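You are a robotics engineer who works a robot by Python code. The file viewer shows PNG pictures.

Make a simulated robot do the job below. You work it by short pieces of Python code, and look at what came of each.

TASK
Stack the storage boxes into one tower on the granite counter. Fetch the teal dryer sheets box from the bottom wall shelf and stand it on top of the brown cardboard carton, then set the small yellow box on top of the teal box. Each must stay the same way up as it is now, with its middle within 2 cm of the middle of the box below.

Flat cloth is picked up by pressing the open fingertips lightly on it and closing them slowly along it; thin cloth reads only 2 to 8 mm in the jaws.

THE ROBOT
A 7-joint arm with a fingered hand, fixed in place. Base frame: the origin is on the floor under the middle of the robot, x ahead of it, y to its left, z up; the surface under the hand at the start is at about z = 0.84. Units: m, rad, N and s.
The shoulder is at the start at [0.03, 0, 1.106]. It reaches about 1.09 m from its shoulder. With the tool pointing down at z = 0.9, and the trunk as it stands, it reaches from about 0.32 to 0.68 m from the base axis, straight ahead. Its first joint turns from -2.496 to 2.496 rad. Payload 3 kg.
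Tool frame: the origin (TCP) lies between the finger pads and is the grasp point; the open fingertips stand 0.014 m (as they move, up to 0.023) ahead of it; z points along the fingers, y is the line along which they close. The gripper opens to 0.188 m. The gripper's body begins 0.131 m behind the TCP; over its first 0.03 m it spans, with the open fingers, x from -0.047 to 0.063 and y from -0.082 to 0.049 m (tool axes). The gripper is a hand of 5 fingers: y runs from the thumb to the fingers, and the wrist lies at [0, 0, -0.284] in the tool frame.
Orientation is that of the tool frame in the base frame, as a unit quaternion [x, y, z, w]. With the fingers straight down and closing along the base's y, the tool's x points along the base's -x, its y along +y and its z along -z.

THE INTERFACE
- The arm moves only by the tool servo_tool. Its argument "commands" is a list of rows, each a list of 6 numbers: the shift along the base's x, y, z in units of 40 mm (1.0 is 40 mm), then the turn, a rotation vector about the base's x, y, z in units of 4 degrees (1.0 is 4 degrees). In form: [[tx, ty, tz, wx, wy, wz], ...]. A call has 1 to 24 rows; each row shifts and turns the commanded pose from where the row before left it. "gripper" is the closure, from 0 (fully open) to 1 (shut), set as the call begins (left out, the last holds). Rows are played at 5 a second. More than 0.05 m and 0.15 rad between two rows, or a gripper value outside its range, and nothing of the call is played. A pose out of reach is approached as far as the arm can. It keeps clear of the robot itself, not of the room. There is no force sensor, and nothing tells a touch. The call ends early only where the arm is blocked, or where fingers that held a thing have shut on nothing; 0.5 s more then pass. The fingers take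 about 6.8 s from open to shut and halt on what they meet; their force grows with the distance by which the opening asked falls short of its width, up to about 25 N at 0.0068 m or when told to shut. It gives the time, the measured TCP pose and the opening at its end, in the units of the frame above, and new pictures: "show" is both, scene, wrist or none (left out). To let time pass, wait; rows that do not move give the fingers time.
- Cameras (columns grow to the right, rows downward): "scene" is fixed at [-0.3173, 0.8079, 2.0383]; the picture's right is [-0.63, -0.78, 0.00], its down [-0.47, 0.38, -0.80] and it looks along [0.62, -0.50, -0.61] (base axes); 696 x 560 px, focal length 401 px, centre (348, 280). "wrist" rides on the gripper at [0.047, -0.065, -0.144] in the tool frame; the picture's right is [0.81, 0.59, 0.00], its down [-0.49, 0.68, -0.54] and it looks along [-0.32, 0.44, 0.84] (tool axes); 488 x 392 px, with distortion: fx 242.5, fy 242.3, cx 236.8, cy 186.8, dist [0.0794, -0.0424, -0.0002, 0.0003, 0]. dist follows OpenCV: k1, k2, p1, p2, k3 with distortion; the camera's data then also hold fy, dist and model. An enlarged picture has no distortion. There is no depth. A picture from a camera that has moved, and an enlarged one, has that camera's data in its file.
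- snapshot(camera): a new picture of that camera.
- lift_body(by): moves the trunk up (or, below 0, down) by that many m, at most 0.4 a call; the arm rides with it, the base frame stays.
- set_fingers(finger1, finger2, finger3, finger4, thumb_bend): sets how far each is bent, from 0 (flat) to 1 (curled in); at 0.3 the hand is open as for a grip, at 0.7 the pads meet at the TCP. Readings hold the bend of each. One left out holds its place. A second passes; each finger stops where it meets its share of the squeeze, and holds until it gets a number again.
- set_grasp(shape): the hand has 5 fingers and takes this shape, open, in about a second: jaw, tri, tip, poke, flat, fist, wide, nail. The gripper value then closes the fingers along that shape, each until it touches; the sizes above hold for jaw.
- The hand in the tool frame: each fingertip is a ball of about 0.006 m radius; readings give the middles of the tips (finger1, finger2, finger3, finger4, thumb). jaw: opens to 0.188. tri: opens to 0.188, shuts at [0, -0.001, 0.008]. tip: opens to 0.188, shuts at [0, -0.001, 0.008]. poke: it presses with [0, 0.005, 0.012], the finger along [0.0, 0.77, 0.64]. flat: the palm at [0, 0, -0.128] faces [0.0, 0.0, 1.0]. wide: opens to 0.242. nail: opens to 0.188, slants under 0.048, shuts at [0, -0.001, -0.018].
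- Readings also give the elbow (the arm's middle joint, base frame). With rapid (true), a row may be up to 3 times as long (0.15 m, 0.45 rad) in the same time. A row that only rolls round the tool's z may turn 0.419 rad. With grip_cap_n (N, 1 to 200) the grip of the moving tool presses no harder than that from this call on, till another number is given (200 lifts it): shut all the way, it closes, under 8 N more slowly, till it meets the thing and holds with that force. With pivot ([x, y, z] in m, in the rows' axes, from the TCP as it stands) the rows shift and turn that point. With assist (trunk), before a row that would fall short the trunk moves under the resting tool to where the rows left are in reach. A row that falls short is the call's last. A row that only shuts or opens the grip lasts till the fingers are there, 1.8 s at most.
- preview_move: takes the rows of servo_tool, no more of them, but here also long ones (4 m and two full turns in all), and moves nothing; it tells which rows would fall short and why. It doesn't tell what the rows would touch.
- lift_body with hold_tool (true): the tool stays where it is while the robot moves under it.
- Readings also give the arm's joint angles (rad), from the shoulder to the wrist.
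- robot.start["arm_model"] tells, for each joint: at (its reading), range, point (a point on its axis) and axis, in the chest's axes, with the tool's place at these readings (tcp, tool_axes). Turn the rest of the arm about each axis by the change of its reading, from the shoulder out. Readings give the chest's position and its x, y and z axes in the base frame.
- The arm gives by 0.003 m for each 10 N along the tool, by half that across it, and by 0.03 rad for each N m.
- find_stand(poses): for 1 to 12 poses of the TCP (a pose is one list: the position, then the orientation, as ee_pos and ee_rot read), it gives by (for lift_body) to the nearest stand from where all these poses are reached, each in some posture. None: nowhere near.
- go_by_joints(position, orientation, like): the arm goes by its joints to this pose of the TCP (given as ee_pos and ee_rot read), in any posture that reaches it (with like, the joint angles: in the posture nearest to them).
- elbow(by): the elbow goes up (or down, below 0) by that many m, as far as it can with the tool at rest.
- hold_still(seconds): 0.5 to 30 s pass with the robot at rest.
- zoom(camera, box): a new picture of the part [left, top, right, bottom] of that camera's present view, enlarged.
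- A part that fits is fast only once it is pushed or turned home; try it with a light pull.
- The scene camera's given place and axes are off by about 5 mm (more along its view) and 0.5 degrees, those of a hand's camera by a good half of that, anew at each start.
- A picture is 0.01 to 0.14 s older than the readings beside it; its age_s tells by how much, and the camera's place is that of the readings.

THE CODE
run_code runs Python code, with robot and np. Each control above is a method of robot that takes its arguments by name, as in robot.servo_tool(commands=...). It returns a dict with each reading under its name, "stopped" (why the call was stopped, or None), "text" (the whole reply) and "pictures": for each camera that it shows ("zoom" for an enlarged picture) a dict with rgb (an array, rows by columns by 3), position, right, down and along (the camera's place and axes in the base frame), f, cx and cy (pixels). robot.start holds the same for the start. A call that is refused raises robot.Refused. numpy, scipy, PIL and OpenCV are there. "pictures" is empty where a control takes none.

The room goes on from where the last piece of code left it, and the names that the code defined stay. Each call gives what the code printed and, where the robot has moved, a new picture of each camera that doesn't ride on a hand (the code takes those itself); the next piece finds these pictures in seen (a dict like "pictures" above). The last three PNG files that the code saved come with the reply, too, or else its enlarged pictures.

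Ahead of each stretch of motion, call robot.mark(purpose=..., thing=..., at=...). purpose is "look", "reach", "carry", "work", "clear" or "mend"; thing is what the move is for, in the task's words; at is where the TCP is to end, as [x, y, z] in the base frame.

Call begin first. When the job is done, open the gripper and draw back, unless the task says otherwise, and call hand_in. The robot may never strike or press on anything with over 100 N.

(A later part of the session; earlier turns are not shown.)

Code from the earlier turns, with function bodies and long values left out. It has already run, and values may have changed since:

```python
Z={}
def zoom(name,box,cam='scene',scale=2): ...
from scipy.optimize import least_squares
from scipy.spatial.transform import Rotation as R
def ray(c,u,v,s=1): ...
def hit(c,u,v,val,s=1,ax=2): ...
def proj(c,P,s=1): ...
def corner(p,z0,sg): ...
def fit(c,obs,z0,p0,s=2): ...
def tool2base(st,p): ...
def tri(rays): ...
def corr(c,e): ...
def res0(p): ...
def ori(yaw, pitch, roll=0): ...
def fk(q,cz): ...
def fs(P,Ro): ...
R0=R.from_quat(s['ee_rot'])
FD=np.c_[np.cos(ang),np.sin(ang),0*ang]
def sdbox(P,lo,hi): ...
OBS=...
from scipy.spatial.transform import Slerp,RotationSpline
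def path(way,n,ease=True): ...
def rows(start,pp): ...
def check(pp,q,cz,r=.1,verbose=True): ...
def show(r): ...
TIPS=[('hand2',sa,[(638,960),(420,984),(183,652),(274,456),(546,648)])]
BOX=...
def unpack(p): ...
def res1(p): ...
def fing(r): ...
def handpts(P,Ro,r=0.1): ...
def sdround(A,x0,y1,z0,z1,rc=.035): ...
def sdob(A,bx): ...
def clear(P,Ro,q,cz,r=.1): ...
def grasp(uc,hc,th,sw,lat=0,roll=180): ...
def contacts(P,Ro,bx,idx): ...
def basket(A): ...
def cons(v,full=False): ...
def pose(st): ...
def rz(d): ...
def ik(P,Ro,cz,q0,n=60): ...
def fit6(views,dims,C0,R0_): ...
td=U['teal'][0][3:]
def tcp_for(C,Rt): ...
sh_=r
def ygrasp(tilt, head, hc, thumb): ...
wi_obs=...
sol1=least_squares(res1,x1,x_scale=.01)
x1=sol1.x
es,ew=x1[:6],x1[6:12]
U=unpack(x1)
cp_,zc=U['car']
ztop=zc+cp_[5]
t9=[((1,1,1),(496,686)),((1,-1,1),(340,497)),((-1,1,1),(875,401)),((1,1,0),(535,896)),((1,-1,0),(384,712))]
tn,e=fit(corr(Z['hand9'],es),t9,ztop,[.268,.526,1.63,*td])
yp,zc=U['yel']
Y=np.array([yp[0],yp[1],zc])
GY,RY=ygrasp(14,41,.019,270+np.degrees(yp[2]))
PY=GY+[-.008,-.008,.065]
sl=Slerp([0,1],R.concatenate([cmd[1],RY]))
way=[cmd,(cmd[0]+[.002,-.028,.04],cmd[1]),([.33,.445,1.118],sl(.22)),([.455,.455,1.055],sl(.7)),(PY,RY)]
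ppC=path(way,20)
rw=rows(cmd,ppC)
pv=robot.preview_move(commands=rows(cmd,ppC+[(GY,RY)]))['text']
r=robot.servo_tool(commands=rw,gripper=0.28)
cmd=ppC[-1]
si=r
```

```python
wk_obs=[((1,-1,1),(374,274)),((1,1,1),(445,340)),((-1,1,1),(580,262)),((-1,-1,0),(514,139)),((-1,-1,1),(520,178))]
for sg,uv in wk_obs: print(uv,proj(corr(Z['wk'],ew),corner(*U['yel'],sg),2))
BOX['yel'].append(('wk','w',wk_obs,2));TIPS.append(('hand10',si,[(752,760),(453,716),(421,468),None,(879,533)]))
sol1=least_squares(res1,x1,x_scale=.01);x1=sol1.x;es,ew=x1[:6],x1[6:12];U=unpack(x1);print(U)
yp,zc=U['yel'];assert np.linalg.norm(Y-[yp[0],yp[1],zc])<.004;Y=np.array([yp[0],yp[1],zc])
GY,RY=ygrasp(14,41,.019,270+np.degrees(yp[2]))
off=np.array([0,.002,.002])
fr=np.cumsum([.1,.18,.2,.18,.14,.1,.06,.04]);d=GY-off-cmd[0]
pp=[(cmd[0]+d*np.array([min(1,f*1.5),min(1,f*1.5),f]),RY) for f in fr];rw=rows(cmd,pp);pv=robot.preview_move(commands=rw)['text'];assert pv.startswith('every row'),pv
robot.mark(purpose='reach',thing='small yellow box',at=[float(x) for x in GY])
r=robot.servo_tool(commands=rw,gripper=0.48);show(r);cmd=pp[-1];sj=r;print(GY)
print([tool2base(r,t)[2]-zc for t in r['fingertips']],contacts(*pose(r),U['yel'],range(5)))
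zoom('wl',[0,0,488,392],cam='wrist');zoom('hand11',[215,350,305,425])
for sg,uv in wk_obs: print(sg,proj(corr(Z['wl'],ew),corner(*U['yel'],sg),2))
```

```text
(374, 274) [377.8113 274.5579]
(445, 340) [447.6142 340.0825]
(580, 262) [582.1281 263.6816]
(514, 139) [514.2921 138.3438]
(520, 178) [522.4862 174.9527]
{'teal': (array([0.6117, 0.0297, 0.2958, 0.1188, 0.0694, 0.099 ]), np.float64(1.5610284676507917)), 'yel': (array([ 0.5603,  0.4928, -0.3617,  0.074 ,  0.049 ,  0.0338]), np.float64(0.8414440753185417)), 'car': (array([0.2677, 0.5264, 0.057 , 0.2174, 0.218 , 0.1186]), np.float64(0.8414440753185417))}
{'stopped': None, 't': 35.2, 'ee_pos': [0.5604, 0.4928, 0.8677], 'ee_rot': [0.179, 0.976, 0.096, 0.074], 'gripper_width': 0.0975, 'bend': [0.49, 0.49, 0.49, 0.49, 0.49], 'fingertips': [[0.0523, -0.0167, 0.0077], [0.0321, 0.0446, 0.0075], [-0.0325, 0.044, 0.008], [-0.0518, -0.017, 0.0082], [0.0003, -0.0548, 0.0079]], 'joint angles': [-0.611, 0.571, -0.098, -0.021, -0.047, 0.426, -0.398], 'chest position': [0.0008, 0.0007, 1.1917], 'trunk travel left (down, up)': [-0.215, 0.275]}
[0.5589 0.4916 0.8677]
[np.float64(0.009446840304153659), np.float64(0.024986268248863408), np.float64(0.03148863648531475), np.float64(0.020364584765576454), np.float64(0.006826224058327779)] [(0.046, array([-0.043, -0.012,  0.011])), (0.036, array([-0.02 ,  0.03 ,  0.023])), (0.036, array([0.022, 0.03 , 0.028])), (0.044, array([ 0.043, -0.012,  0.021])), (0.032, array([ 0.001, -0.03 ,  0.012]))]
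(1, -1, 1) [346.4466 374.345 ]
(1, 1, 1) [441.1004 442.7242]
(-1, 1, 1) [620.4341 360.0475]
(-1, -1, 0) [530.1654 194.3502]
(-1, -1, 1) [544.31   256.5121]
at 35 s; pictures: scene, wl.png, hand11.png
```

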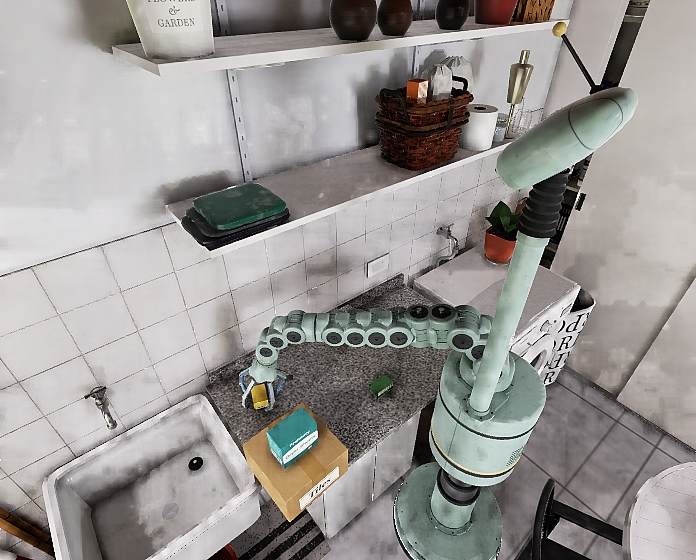

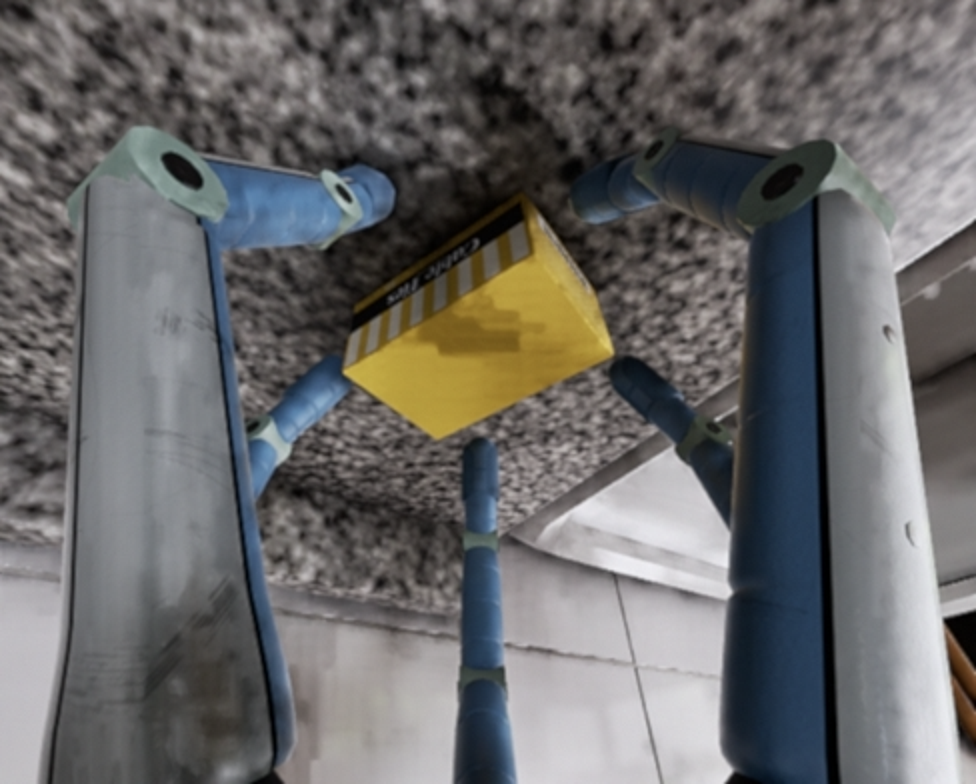

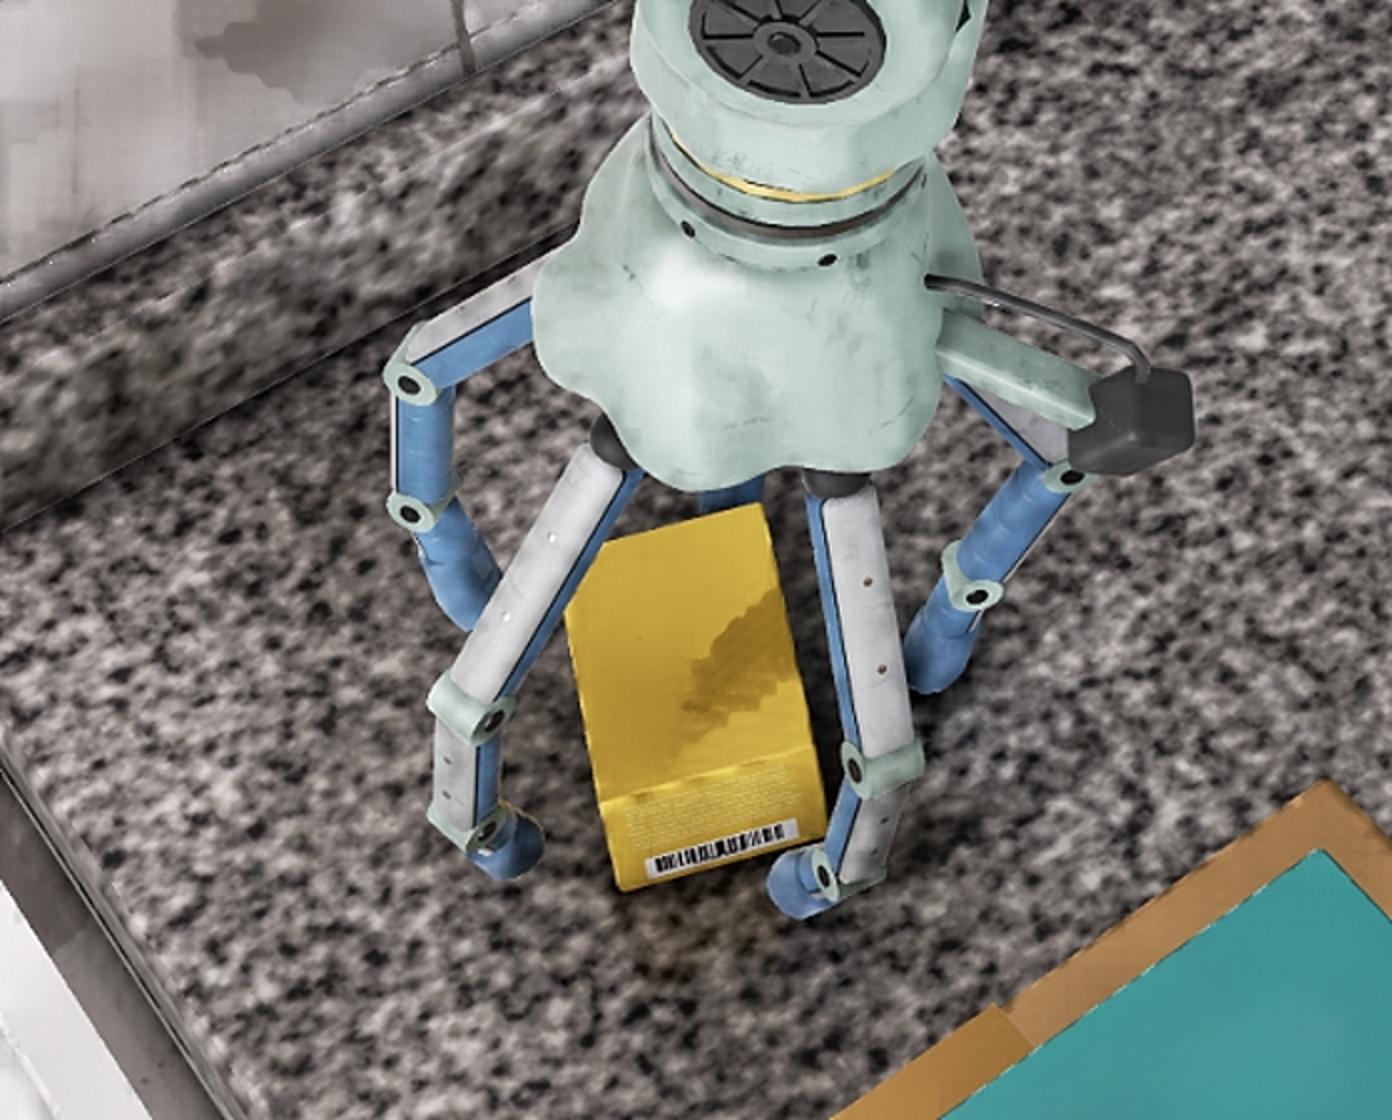

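```python
r=robot.servo_tool(commands=[[0]*6]*3,gripper=1.0,grip_cap_n=12);show(r);sk=r
zoom('wm',[0,0,488,392],cam='wrist');zoom('hand12',[215,350,305,425])
print(robot.snapshot(camera='wrist')['text'])
```

```text
{'stopped': None, 't': 37.5, 'ee_pos': [0.56, 0.4925, 0.8674], 'ee_rot': [0.18, 0.976, 0.095, 0.074], 'gripper_width': 0.0581, 'bend': [0.55, 0.59, 0.58, 0.53, 0.59], 'fingertips': [[0.0402, -0.0136, 0.0074], [0.0192, 0.0268, 0.0067], [-0.0201, 0.0275, 0.0062], [-0.0435, -0.015, 0.0077], [0.0004, -0.0311, 0.0081]], 'joint angles': [-0.611, 0.571, -0.098, -0.021, -0.047, 0.426, -0.398], 'chest position': [0.0007, 0.0006, 1.1917], 'trunk travel left (down, up)': [-0.215, 0.275]}
taken
at 38 s; pictures: scene, wm.png, hand12.png
```

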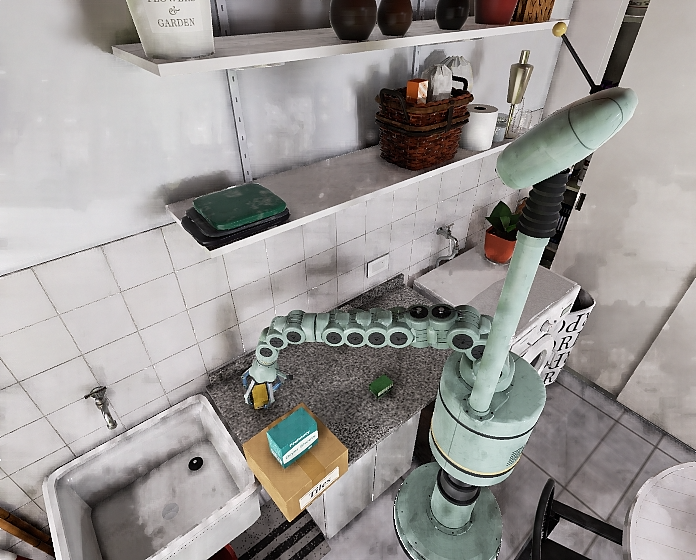

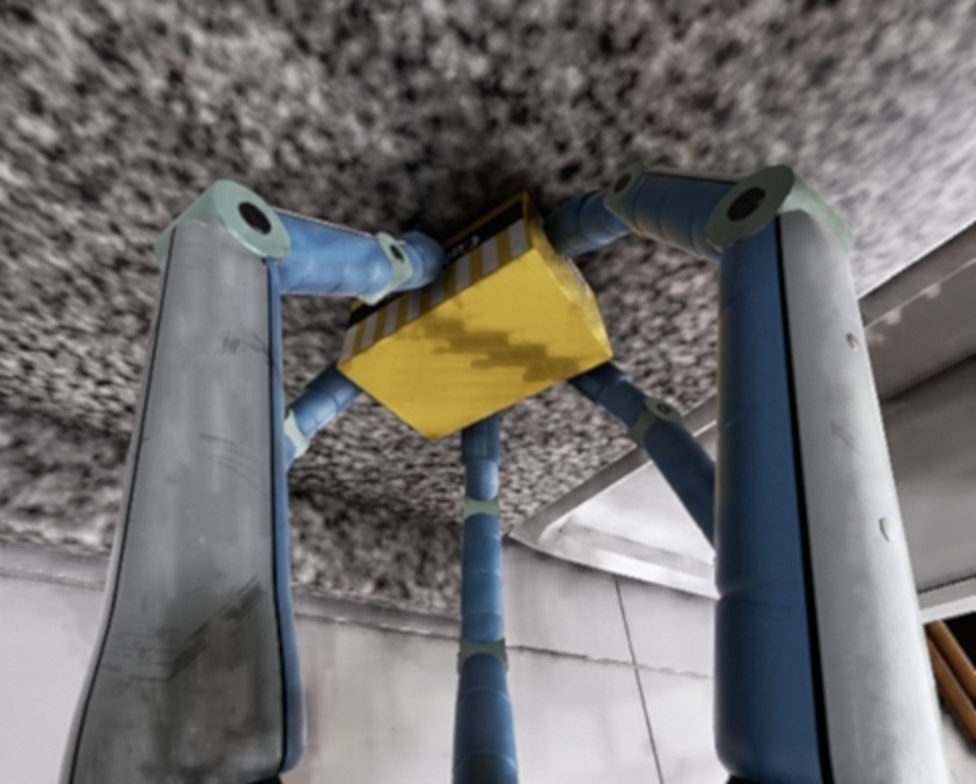

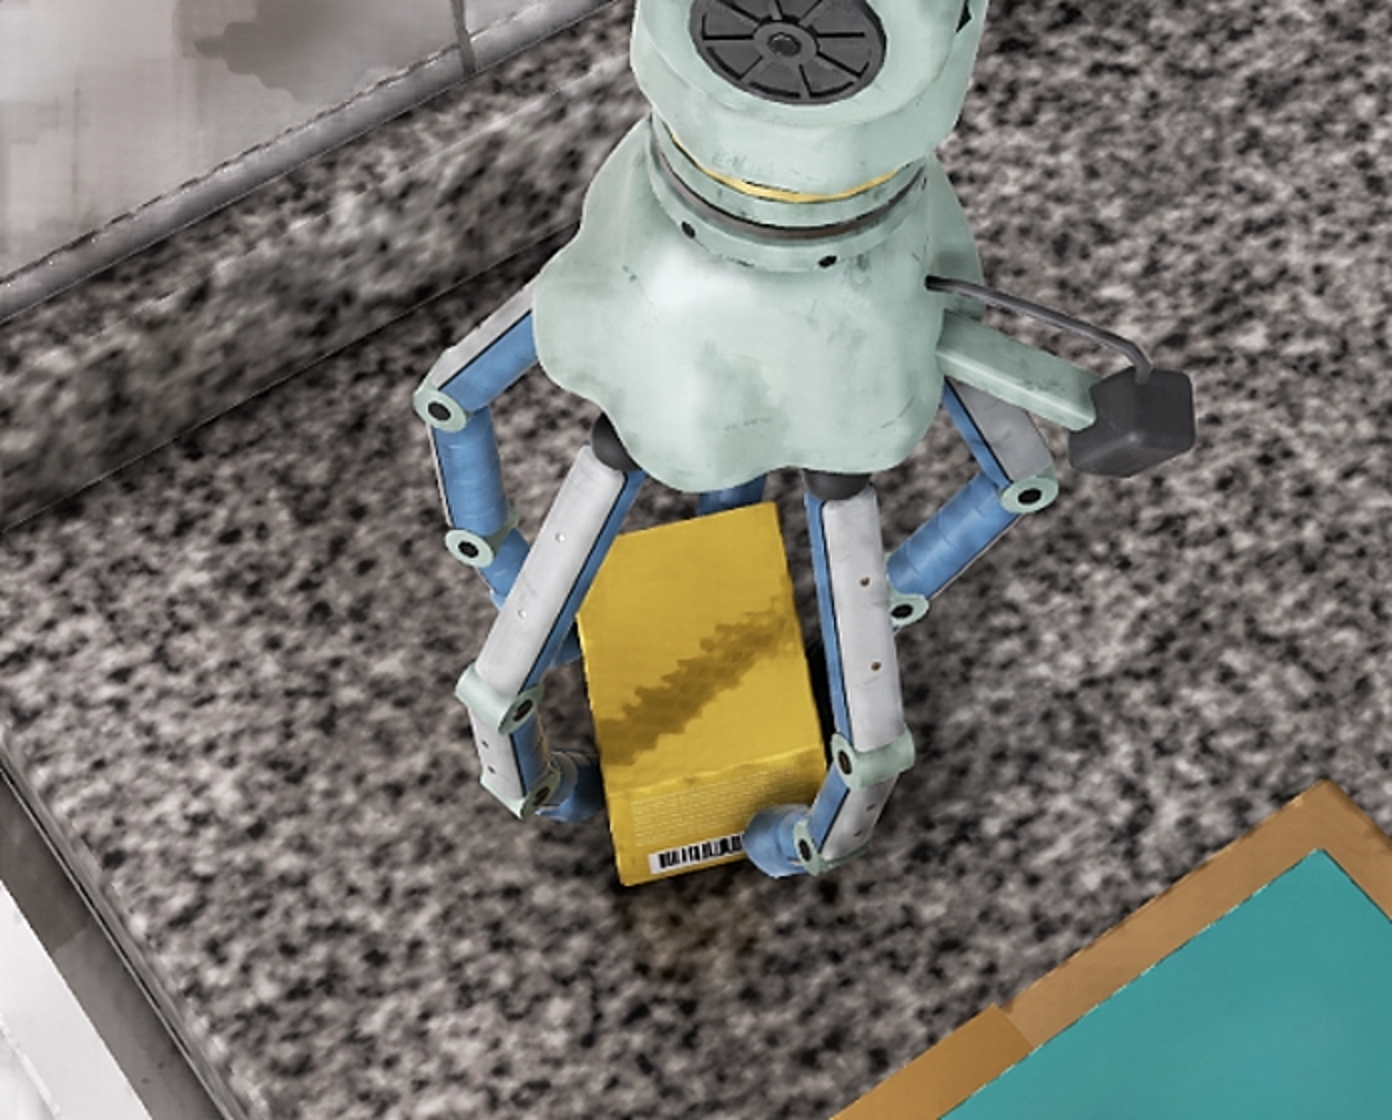

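```python
yd=U['yel'][0][3:]
v=[('wm','w',[((1,-1,1),(336,367)),((1,1,1),(430,440)),((-1,1,1),(613,358)),((-1,-1,0),(527,191)),((-1,-1,1),(536,249))],2),('hand12','s',[((1,-1,1),(776,501)),((-1,1,0),(621,886)),((-1,1,1),(606,794)),((-1,-1,1),(819,743))],2)]
C,Rt,e=fit6(v,yd,Y,rz(-21));print(C,Rt.as_euler('ZYX',degrees=True),e)
P,Ro=pose(sk);inC=Ro.inv().apply(C-P);inR=Ro.inv()*Rt
cp_,zc=U['car'];ztop=zc+cp_[5]
tn,e=fit(corr(Z['hand9'],es),t9,ztop+.0005,[.268,.526,1.63,*td]);print(tn,e);zt2=ztop+.0005+.099
BX={'car':U['car'],'teal':(tn,ztop)}
PL,RL=tcp_for([tn[0],tn[1],zt2],rz(np.degrees(tn[2])-180));print(PL)
sl=Slerp([0,1],R.concatenate([cmd[1],RL]))
way=[cmd,(cmd[0]+[-.012,-.006,.05],cmd[1]),([.465,.49,1.045],sl(.35)),([.355,.512,1.125],sl(.77)),(PL-off+[0,0,.035],RL)]
ppD=path(way,20);check(ppD+[(PL,RL)],np.array(sk['joint angles']),1.191,.04);rw=rows(cmd,ppD);print(np.abs(rw).max(0))
for P,Ro in ppD[8:]:
    A=np.array([P+Ro.apply(inC)+(Ro*inR).apply(np.array([a,b_,0])*yd/2) for a in(-1,0,1) for b_ in (-1,0,1)]);print(round(min(sdob(A,BX['teal']).min(),sdob(A,BX['car']).min()),3),end=' ')
print(robot.preview_move(commands=rows(cmd,ppD+[(PL,RL)]))['text'])
```

```text
[0.5612 0.4906 0.8412] [-21.8061   0.9528   1.9189] 3.0932429491514313
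[0.2673 0.5269 1.624  0.1182 0.0691 0.1004] 1.7224204569786252
[0.2694 0.5293 1.0856]
[0.556 0.488 0.879] [-0.54  0.54 -0.15  0.01 -0.05  0.41 -0.37] err 0.0000 counter 0.014
[0.55  0.485 0.904] [-0.48  0.51 -0.19  0.04 -0.02  0.4  -0.35] err 0.0000 counter 0.040
[0.541 0.482 0.933] [-0.44  0.48 -0.22  0.06  0.01  0.4  -0.31] err 0.0000 counter 0.068
[0.531 0.481 0.957] [-0.41  0.45 -0.25  0.08  0.04  0.41 -0.26] err 0.0000 car 0.079
[0.519 0.481 0.979] [-0.41  0.43 -0.27  0.09  0.07  0.41 -0.18] err 0.0000 car 0.076
[0.507 0.482 0.998] [-0.42  0.41 -0.28  0.1   0.08  0.42 -0.09] err 0.0000 car 0.074
[0.493 0.485 1.015] [-0.44  0.39 -0.28  0.1   0.09  0.43  0.01] err 0.0000 car 0.076
[0.479 0.487 1.031] [-0.47  0.38 -0.28  0.1   0.09  0.44  0.12] err 0.0000 car 0.078
[0.464 0.49  1.046] [-0.51  0.37 -0.28  0.1   0.08  0.46  0.23] err 0.0000 car 0.081
[0.448 0.493 1.063] [-0.55  0.36 -0.27  0.1   0.07  0.48  0.33] err 0.0000 teal 0.082
[0.433 0.497 1.078] [-0.6   0.36 -0.26  0.09  0.05  0.5   0.43] err 0.0000 teal 0.074
[0.416 0.5   1.093] [-0.65  0.35 -0.24  0.09  0.03  0.52  0.52] err 0.0000 teal 0.063
[0.399 0.503 1.106] [-0.7   0.35 -0.23  0.08  0.01  0.55  0.62] err 0.0000 teal 0.058
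[0.381 0.507 1.116] [-0.75  0.35 -0.22  0.07 -0.01  0.57  0.71] err 0.0000 teal 0.051
[0.362 0.511 1.124] [-0.8   0.35 -0.21  0.06 -0.02  0.59  0.81] err 0.0000 teal 0.045
[0.341 0.515 1.127] [-0.84  0.35 -0.2   0.06 -0.03  0.6   0.9 ] err 0.0000 teal 0.044
[0.319 0.518 1.126] [-0.88  0.35 -0.2   0.05 -0.03  0.61  1.  ] err 0.0000 teal 0.043
[0.297 0.522 1.124] [-0.92  0.36 -0.2   0.05 -0.03  0.62  1.11] err 0.0000 teal 0.041
[0.279 0.526 1.12 ] [-0.96  0.36 -0.2   0.05 -0.03  0.63  1.19] err 0.0000 teal 0.037
[0.269 0.527 1.119] [-0.97  0.36 -0.19  0.05 -0.03  0.63  1.23] err 0.0000 teal 0.036
[0.269 0.529 1.086] [-0.93  0.36 -0.23  0.07 -0.01  0.59  1.26] err 0.0000 teal 0.003
[0.5613 0.0993 0.7157 0.0331 0.0229 1.1845]
0.073 0.081 0.088 0.073 0.06 0.051 0.044 0.04 0.04 0.037 0.034 0.032 every row is in reach
fingertips at the last pose, as now bent (base frame): [[0.255, 0.569, 1.073], [0.296, 0.552, 1.083], [0.298, 0.513, 1.088], [0.259, 0.487, 1.083], [0.24, 0.528, 1.074]]
at 38 s; pictures: scene
```

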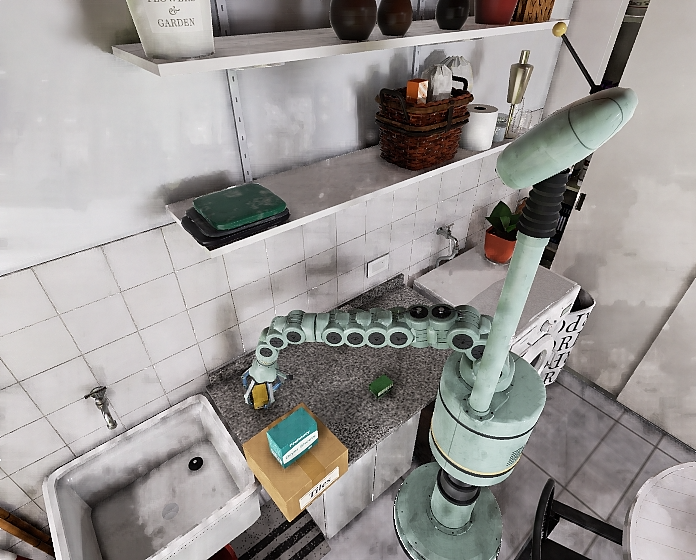

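```python
robot.mark(purpose='carry',thing='small yellow box',at=[float(x) for x in PL])
r=robot.servo_tool(commands=rw);show(r);cmd=ppD[-1];sl_=r;print(cmd[0])
zoom('wn',[0,0,488,392],cam='wrist');zoom('hand13',[240,385,345,475]);zoom('wo',[140,70,340,240],cam='wrist')
```

```text
{'stopped': None, 't': 42.0, 'ee_pos': [0.2691, 0.5284, 1.1197], 'ee_rot': [0.676, 0.728, 0.025, 0.11], 'gripper_width': 0.0574, 'bend': [0.55, 0.58, 0.58, 0.53, 0.59], 'fingertips': [[0.0384, -0.0132, 0.0071], [0.0192, 0.0268, 0.0067], [-0.0201, 0.0275, 0.0062], [-0.0435, -0.015, 0.0077], [0.0006, -0.0313, 0.0068]], 'joint angles': [-1.058, 0.356, -0.145, 0.066, -0.08, 0.618, 1.216], 'chest position': [0.0006, 0.0006, 1.1917], 'trunk travel left (down, up)': [-0.215, 0.275]}
[0.2694 0.5273 1.1186]
at 42 s; pictures: scene, wn.png, hand13.png, wo.png
```

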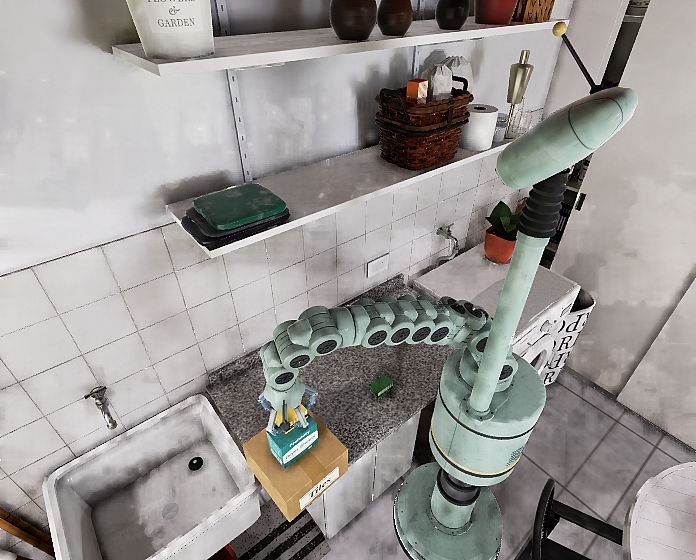

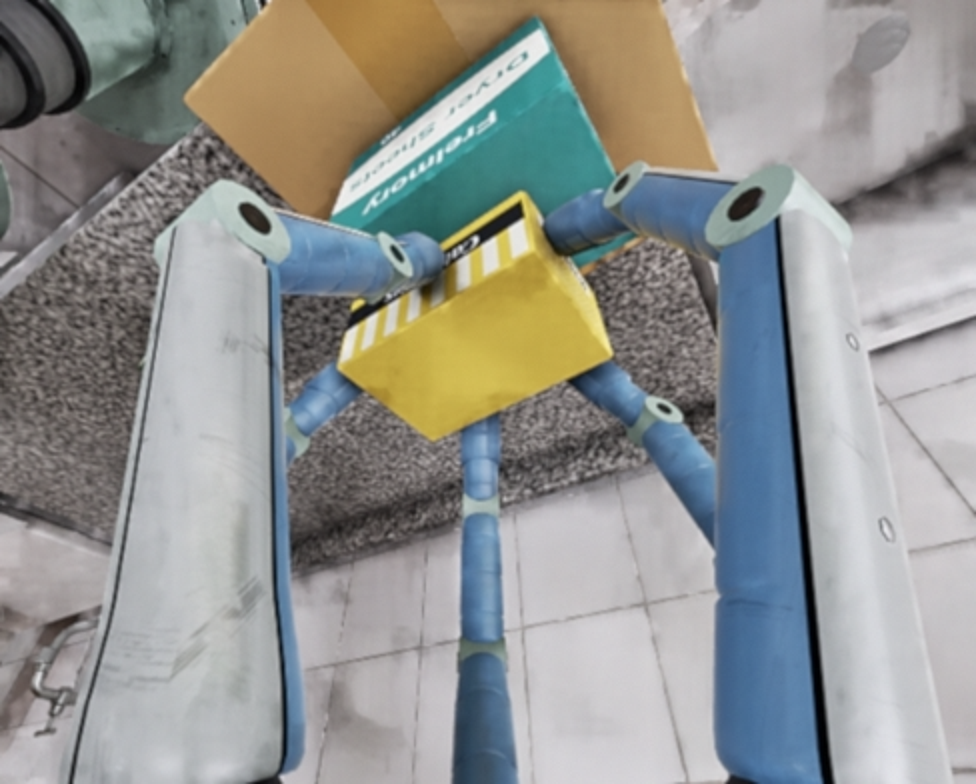

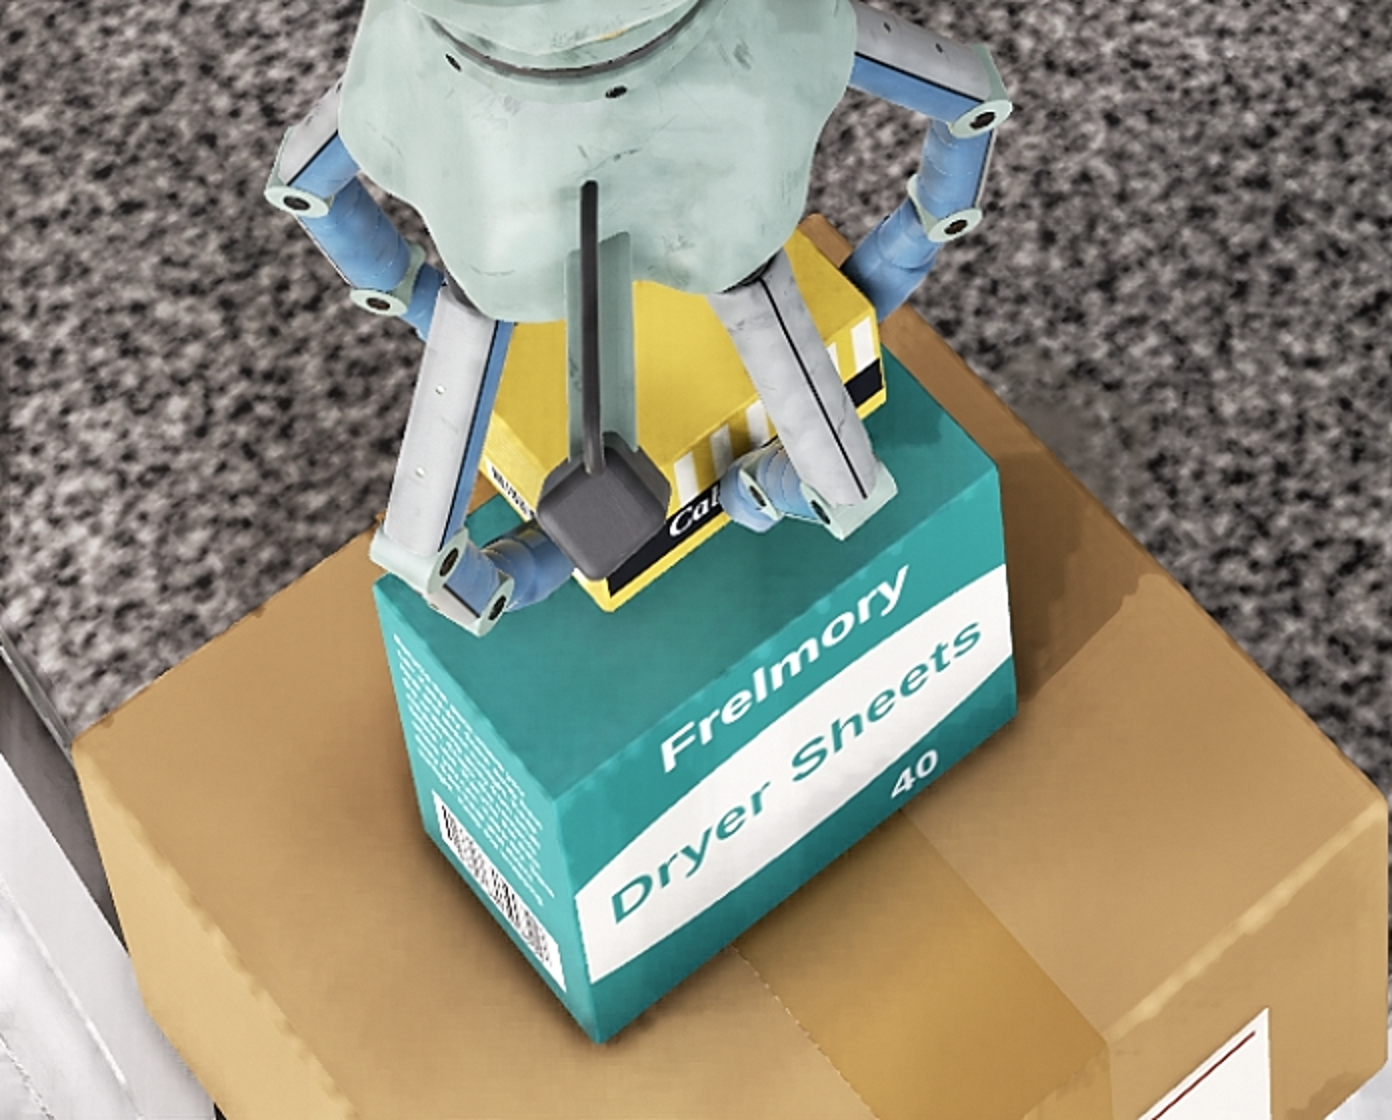

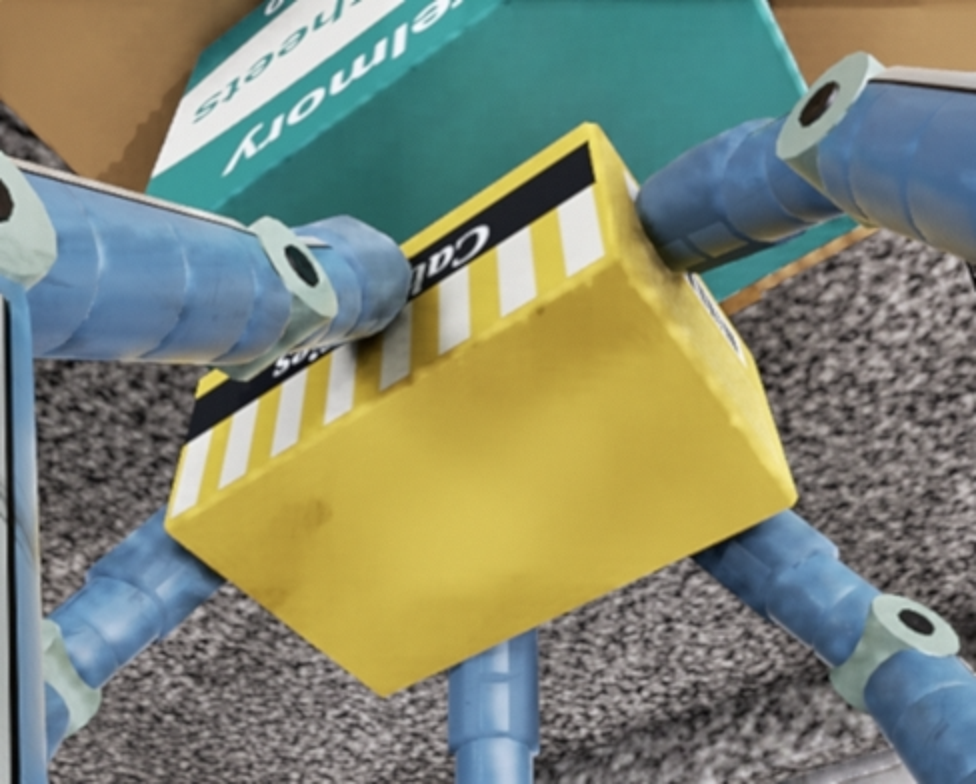

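```python
v=[('wo','w',[((1,-1,1),(163,526)),((1,1,1),(386,698)),((-1,1,1),(800,500)),((-1,-1,0),(593,119)),((1,-1,0),(198,380))],3),('hand13','s',[((1,-1,1),(876,308)),((1,-1,0),(886,402)),((-1,-1,0),(607,615))],2)]
C,Rt,e=fit6(v,yd,[.267,.527,1.09],rz(-87));print(C,Rt.as_euler('ZYX',degrees=True),e)
P,Ro=pose(sl_);print(P+Ro.apply(inC),(Ro*inR).as_euler('ZYX',degrees=True))
t13=[((1,1,1),(556,800)),((1,-1,1),(371,584)),((-1,1,1),(998,465)),((1,1,0),(599,1046)),((1,-1,0),(424,831)),((-1,1,0),(1017,715))]
vt=[('hand13','s',t13,2),('wn','w',[((1,1,0),(536,15)),((1,1,1),(567,77))],2)]
Ct,Rtt,e=fit6(vt,td,[.267,.527,.96],rz(93));print(Ct,Ct+Rtt.apply([0,0,td[2]]),Rtt.as_euler('ZYX',degrees=True),e)
print(fit(corr(Z['hand13'],es),t13,ztop,[.268,.526,1.63,*td]),zt2)
```

```text
[0.2665 0.5257 1.0949] [-86.3645  -1.4377   0.0679] 1.16696248360455
[0.2672 0.5261 1.0936] [-86.8639   0.0154   0.3668]
[0.266  0.5279 0.9637] [0.2665 0.5274 1.0624] [93.3932 -0.2878  0.2729] 1.3679979232848325
(array([0.2678, 0.5269, 1.6276, 0.1188, 0.069 , 0.1003]), np.float64(2.410952474190708)) 1.0595840919916675
at 42 s; pictures: none, as the robot has not moved
```

```python
d=np.array([0,0.001,-0.0333]);fr=np.cumsum([.2,.3,.25,.14,.07,.04])
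pp=[(cmd[0]+d*f,cmd[1]) for f in fr];rw=rows(cmd,pp)
robot.mark(purpose='carry',thing='small yellow box',at=[float(x) for x in pp[-1][0]])
r=robot.servo_tool(commands=rw);show(r);cmd=pp[-1];sm=r;print(cmd[0])
zoom('wp',[0,0,488,392],cam='wrist');zoom('hand14',[240,385,345,475]);zoom('wq',[140,70,340,240],cam='wrist')
for sg in [(1,-1,1),(1,-1,0),(-1,-1,0)]: print(proj(corr(Z['hand14'],es),corner([.2676,.5269,np.radians(-86.7),*yd],1.0603,sg),2))
```

```text
{'stopped': None, 't': 43.7, 'ee_pos': [0.27, 0.5302, 1.087], 'ee_rot': [0.676, 0.728, 0.025, 0.11], 'gripper_width': 0.0574, 'bend': [0.55, 0.58, 0.58, 0.54, 0.59], 'fingertips': [[0.0384, -0.0132, 0.0071], [0.0192, 0.0268, 0.0067], [-0.0204, 0.0276, 0.006], [-0.0435, -0.015, 0.0077], [0.0006, -0.0313, 0.0068]], 'joint angles': [-1.052, 0.356, -0.152, 0.096, -0.073, 0.578, 1.232], 'chest position': [0.0007, 0.0006, 1.1918], 'trunk travel left (down, up)': [-0.215, 0.275]}
[0.2694 0.5283 1.0853]
[880.5493 405.9608]
[889.8498 496.1699]
[615.0554 704.5113]
at 44 s; pictures: scene, wp.png, hand14.png, wq.png
```

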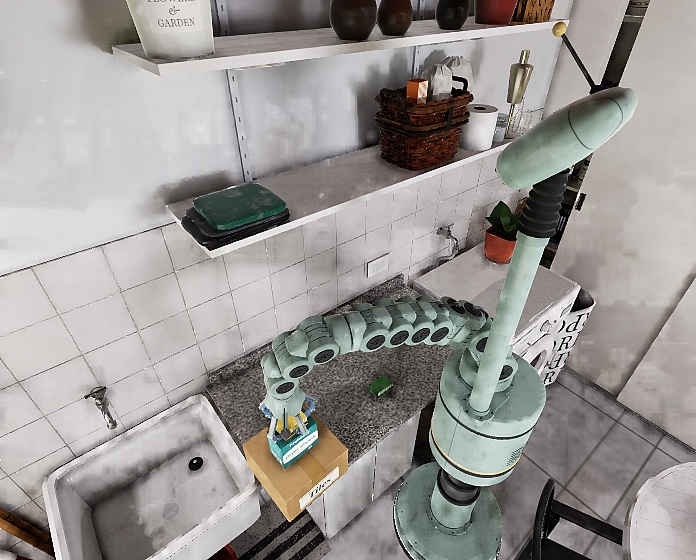

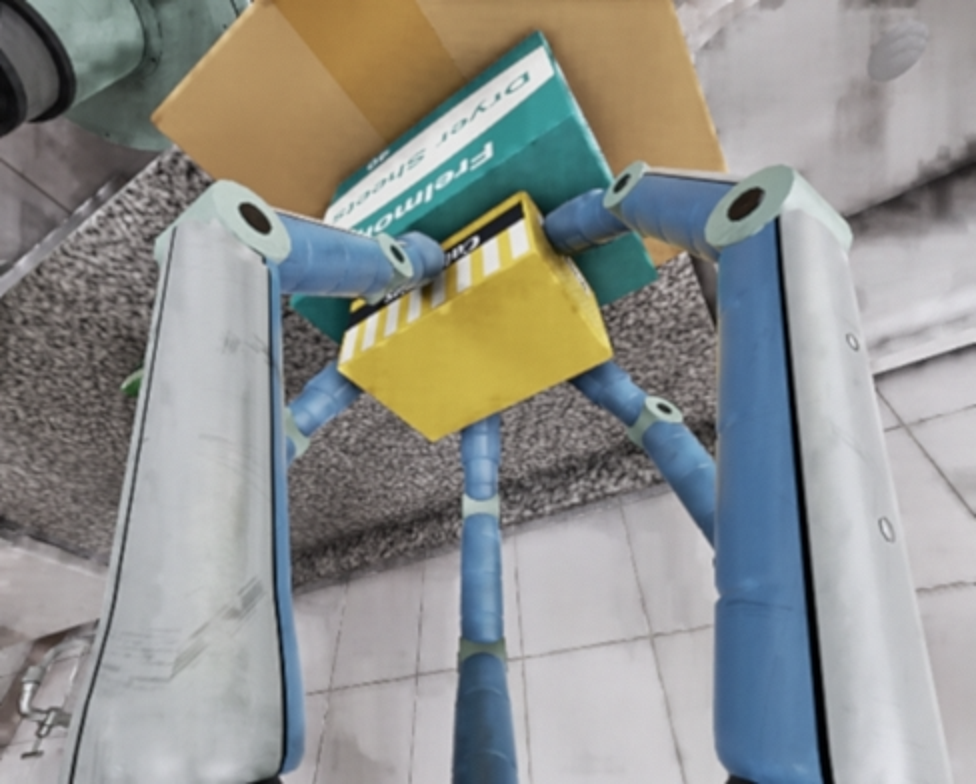

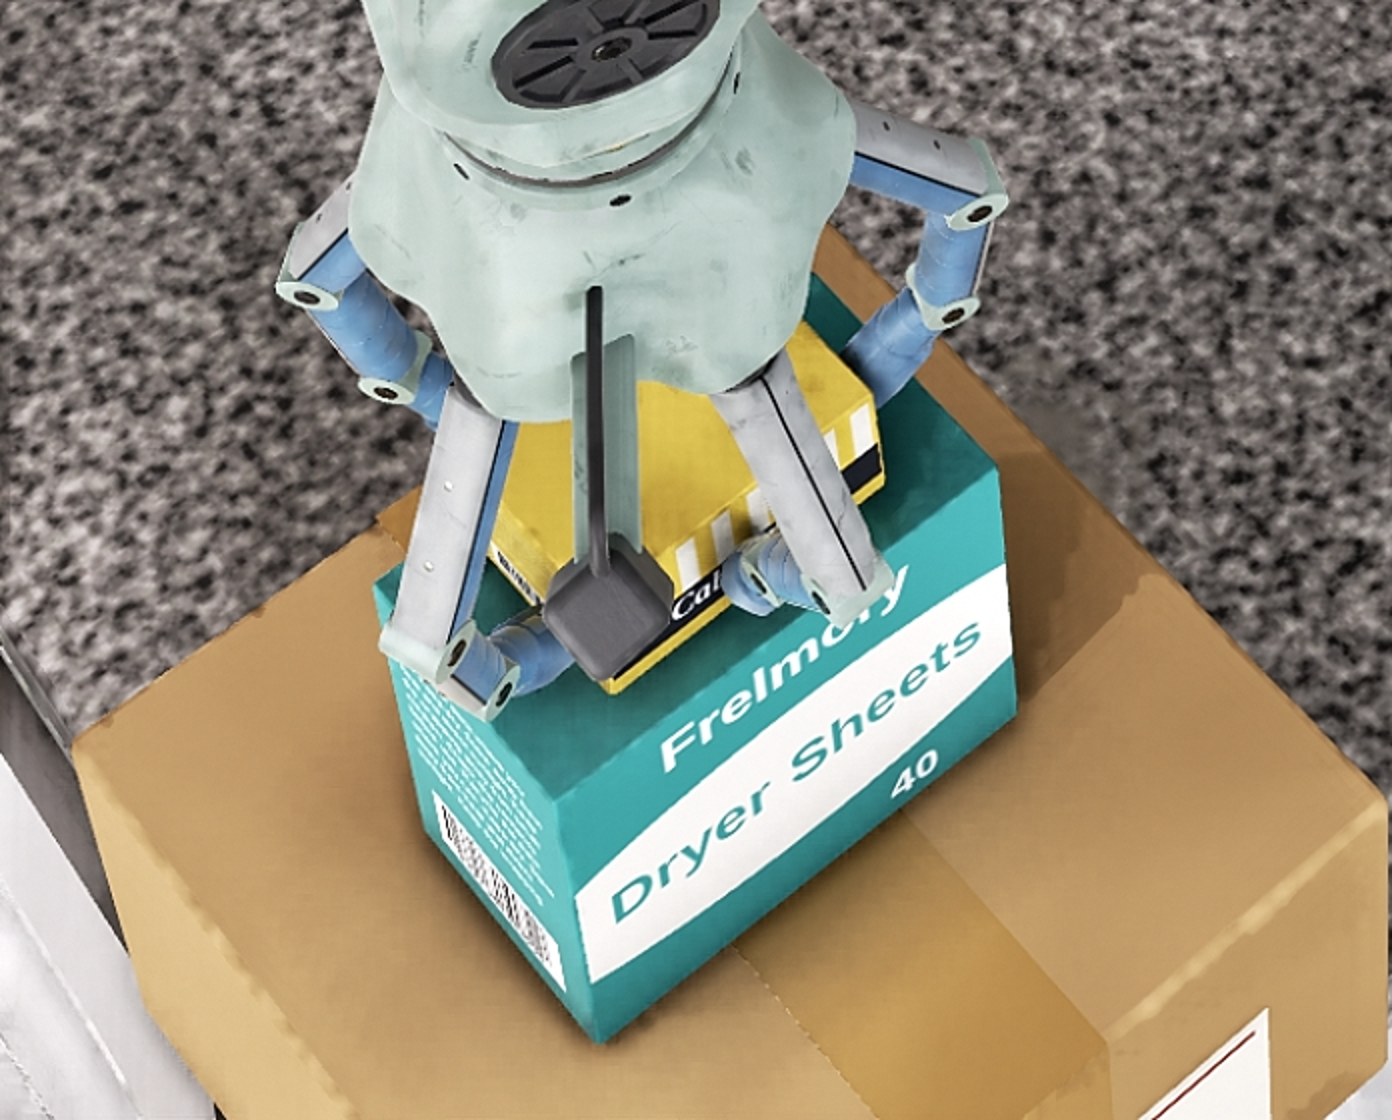

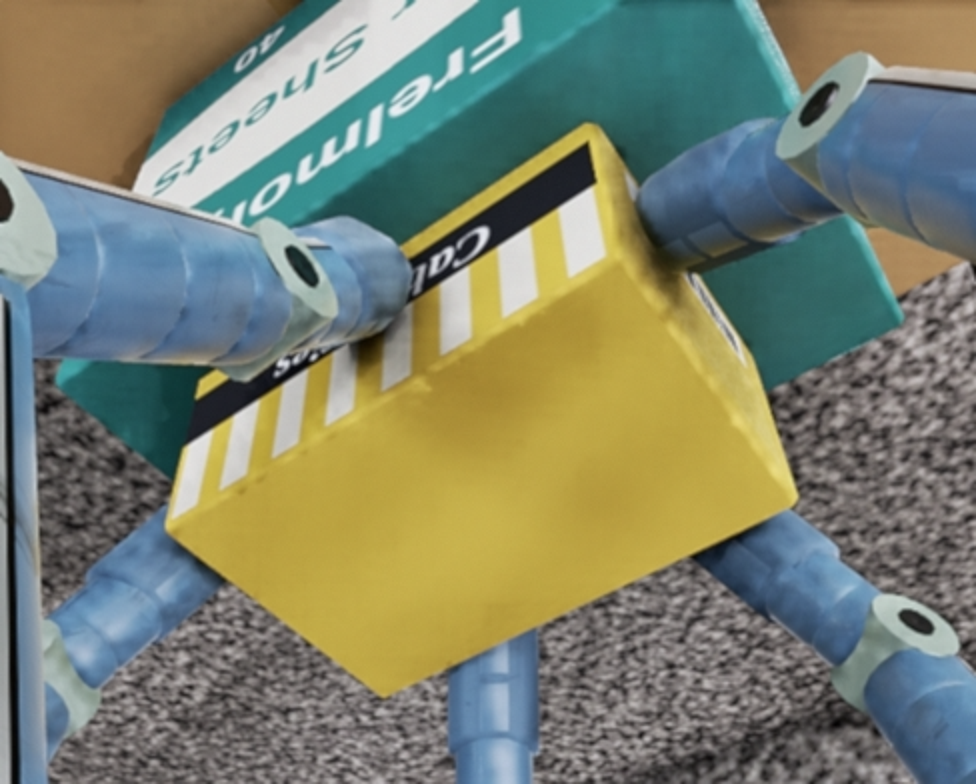

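```python
BX['yel']=(np.array([.2676,.527,np.radians(-86.7),*yd]),1.0605)
Re=R.from_rotvec(np.radians(10)*rz(66).apply([0,-1,0]))*cmd[1]
way=[cmd,(cmd[0]+[-.003,0,.05],cmd[1]),([.262,.49,1.19],Slerp([0,1],R.concatenate([cmd[1],Re]))(.6)),([.27,.39,1.225],Re)]
ppE=path(way,11);check(ppE,np.array(sm['joint angles']),1.191,.06);rw=rows(cmd,ppE)
pv=robot.preview_move(commands=rw)['text'];print(pv);assert pv.startswith('every row')
robot.mark(purpose='clear',thing='small yellow box',at=[.27,.39,1.225])
r=robot.servo_tool(commands=[[0]*6],gripper=0.35);show(r)
rr=[np.hypot(*t[:2]) for t in r['fingertips']];print(rr)
if min(rr[0],rr[3])>.052 and min(rr)>.045:
    r=robot.servo_tool(commands=rw,gripper=0.0);show(r);cmd=ppE[-1]
zoom('wr',[0,0,488,392],cam='wrist');zoom('fin',[235,395,365,525])
```

```text
[0.269 0.529 1.096] [-1.06  0.36 -0.14  0.09 -0.08  0.59  1.22] err 0.0000 teal 0.010
[0.268 0.53  1.118] [-1.09  0.36 -0.12  0.06 -0.1   0.62  1.21] err 0.0000 yel 0.014
[0.266 0.527 1.143] [-1.1   0.35 -0.12  0.05 -0.11  0.64  1.19] err 0.0000 yel 0.027
[0.264 0.518 1.163] [-1.07  0.32 -0.14  0.08 -0.06  0.62  1.2 ] err 0.0000 yel 0.045
[0.263 0.504 1.179] [-1.02  0.27 -0.16  0.13  0.    0.58  1.2 ] err 0.0000 yel 0.062
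[0.262 0.486 1.192] [-0.99  0.22 -0.18  0.18  0.06  0.55  1.18] err 0.0000 yel 0.077
[0.263 0.466 1.203] [-0.97  0.19 -0.19  0.22  0.1   0.52  1.14] err 0.0000 yel 0.088
[0.264 0.443 1.211] [-0.96  0.15 -0.2   0.26  0.13  0.5   1.1 ] err 0.0000 yel 0.097
[0.267 0.42  1.218] [-0.95  0.12 -0.2   0.29  0.15  0.48  1.06] err 0.0000 yel 0.105
[0.269 0.4   1.223] [-0.94  0.1  -0.19  0.32  0.16  0.47  1.02] err 0.0000 yel 0.114
[0.27  0.39  1.225] [-0.94  0.09 -0.19  0.33  0.16  0.46  1.  ] err 0.0000 yel 0.120
every row is in reach
fingertips at the last pose, as now bent (base frame): [[0.257, 0.431, 1.218], [0.297, 0.413, 1.227], [0.3, 0.374, 1.227], [0.261, 0.349, 1.215], [0.242, 0.391, 1.212]]
{'stopped': None, 't': 45.6, 'ee_pos': [0.27, 0.5302, 1.0872], 'ee_rot': [0.676, 0.728, 0.025, 0.11], 'gripper_width': 0.125, 'bend': [0.44, 0.44, 0.44, 0.43, 0.43], 'fingertips': [[0.0652, -0.0212, 0.0081], [0.0391, 0.0531, 0.0071], [-0.04, 0.0542, 0.0083], [-0.0676, -0.0223, 0.0068], [0.0, -0.0689, 0.0079]], 'joint angles': [-1.052, 0.356, -0.152, 0.096, -0.073, 0.578, 1.232], 'chest position': [0.0007, 0.0006, 1.1918], 'trunk travel left (down, up)': [-0.215, 0.275]}
[np.float64(0.06856004667442984), np.float64(0.06594255075442564), np.float64(0.06736200709598845), np.float64(0.07118321431348826), np.float64(0.0689)]
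{'stopped': None, 't': 48.3, 'ee_pos': [0.2689, 0.3911, 1.2271], 'ee_rot': [0.681, 0.721, 0.103, 0.079], 'gripper_width': 0.1879, 'bend': [0.3, 0.3, 0.3, 0.3, 0.3], 'fingertips': [[0.0956, -0.0309, 0.008], [0.0592, 0.0811, 0.0076], [-0.0584, 0.0813, 0.0076], [-0.0951, -0.031, 0.0073], [0.0005, -0.1002, 0.0085]], 'joint angles': [-1.114, 0.096, -0.063, 0.335, -0.099, 0.459, 1.115], 'chest position': [0.0006, 0.0006, 1.1917], 'trunk travel left (down, up)': [-0.215, 0.275]}
at 48 s; pictures: scene, wr.png, fin.png
```

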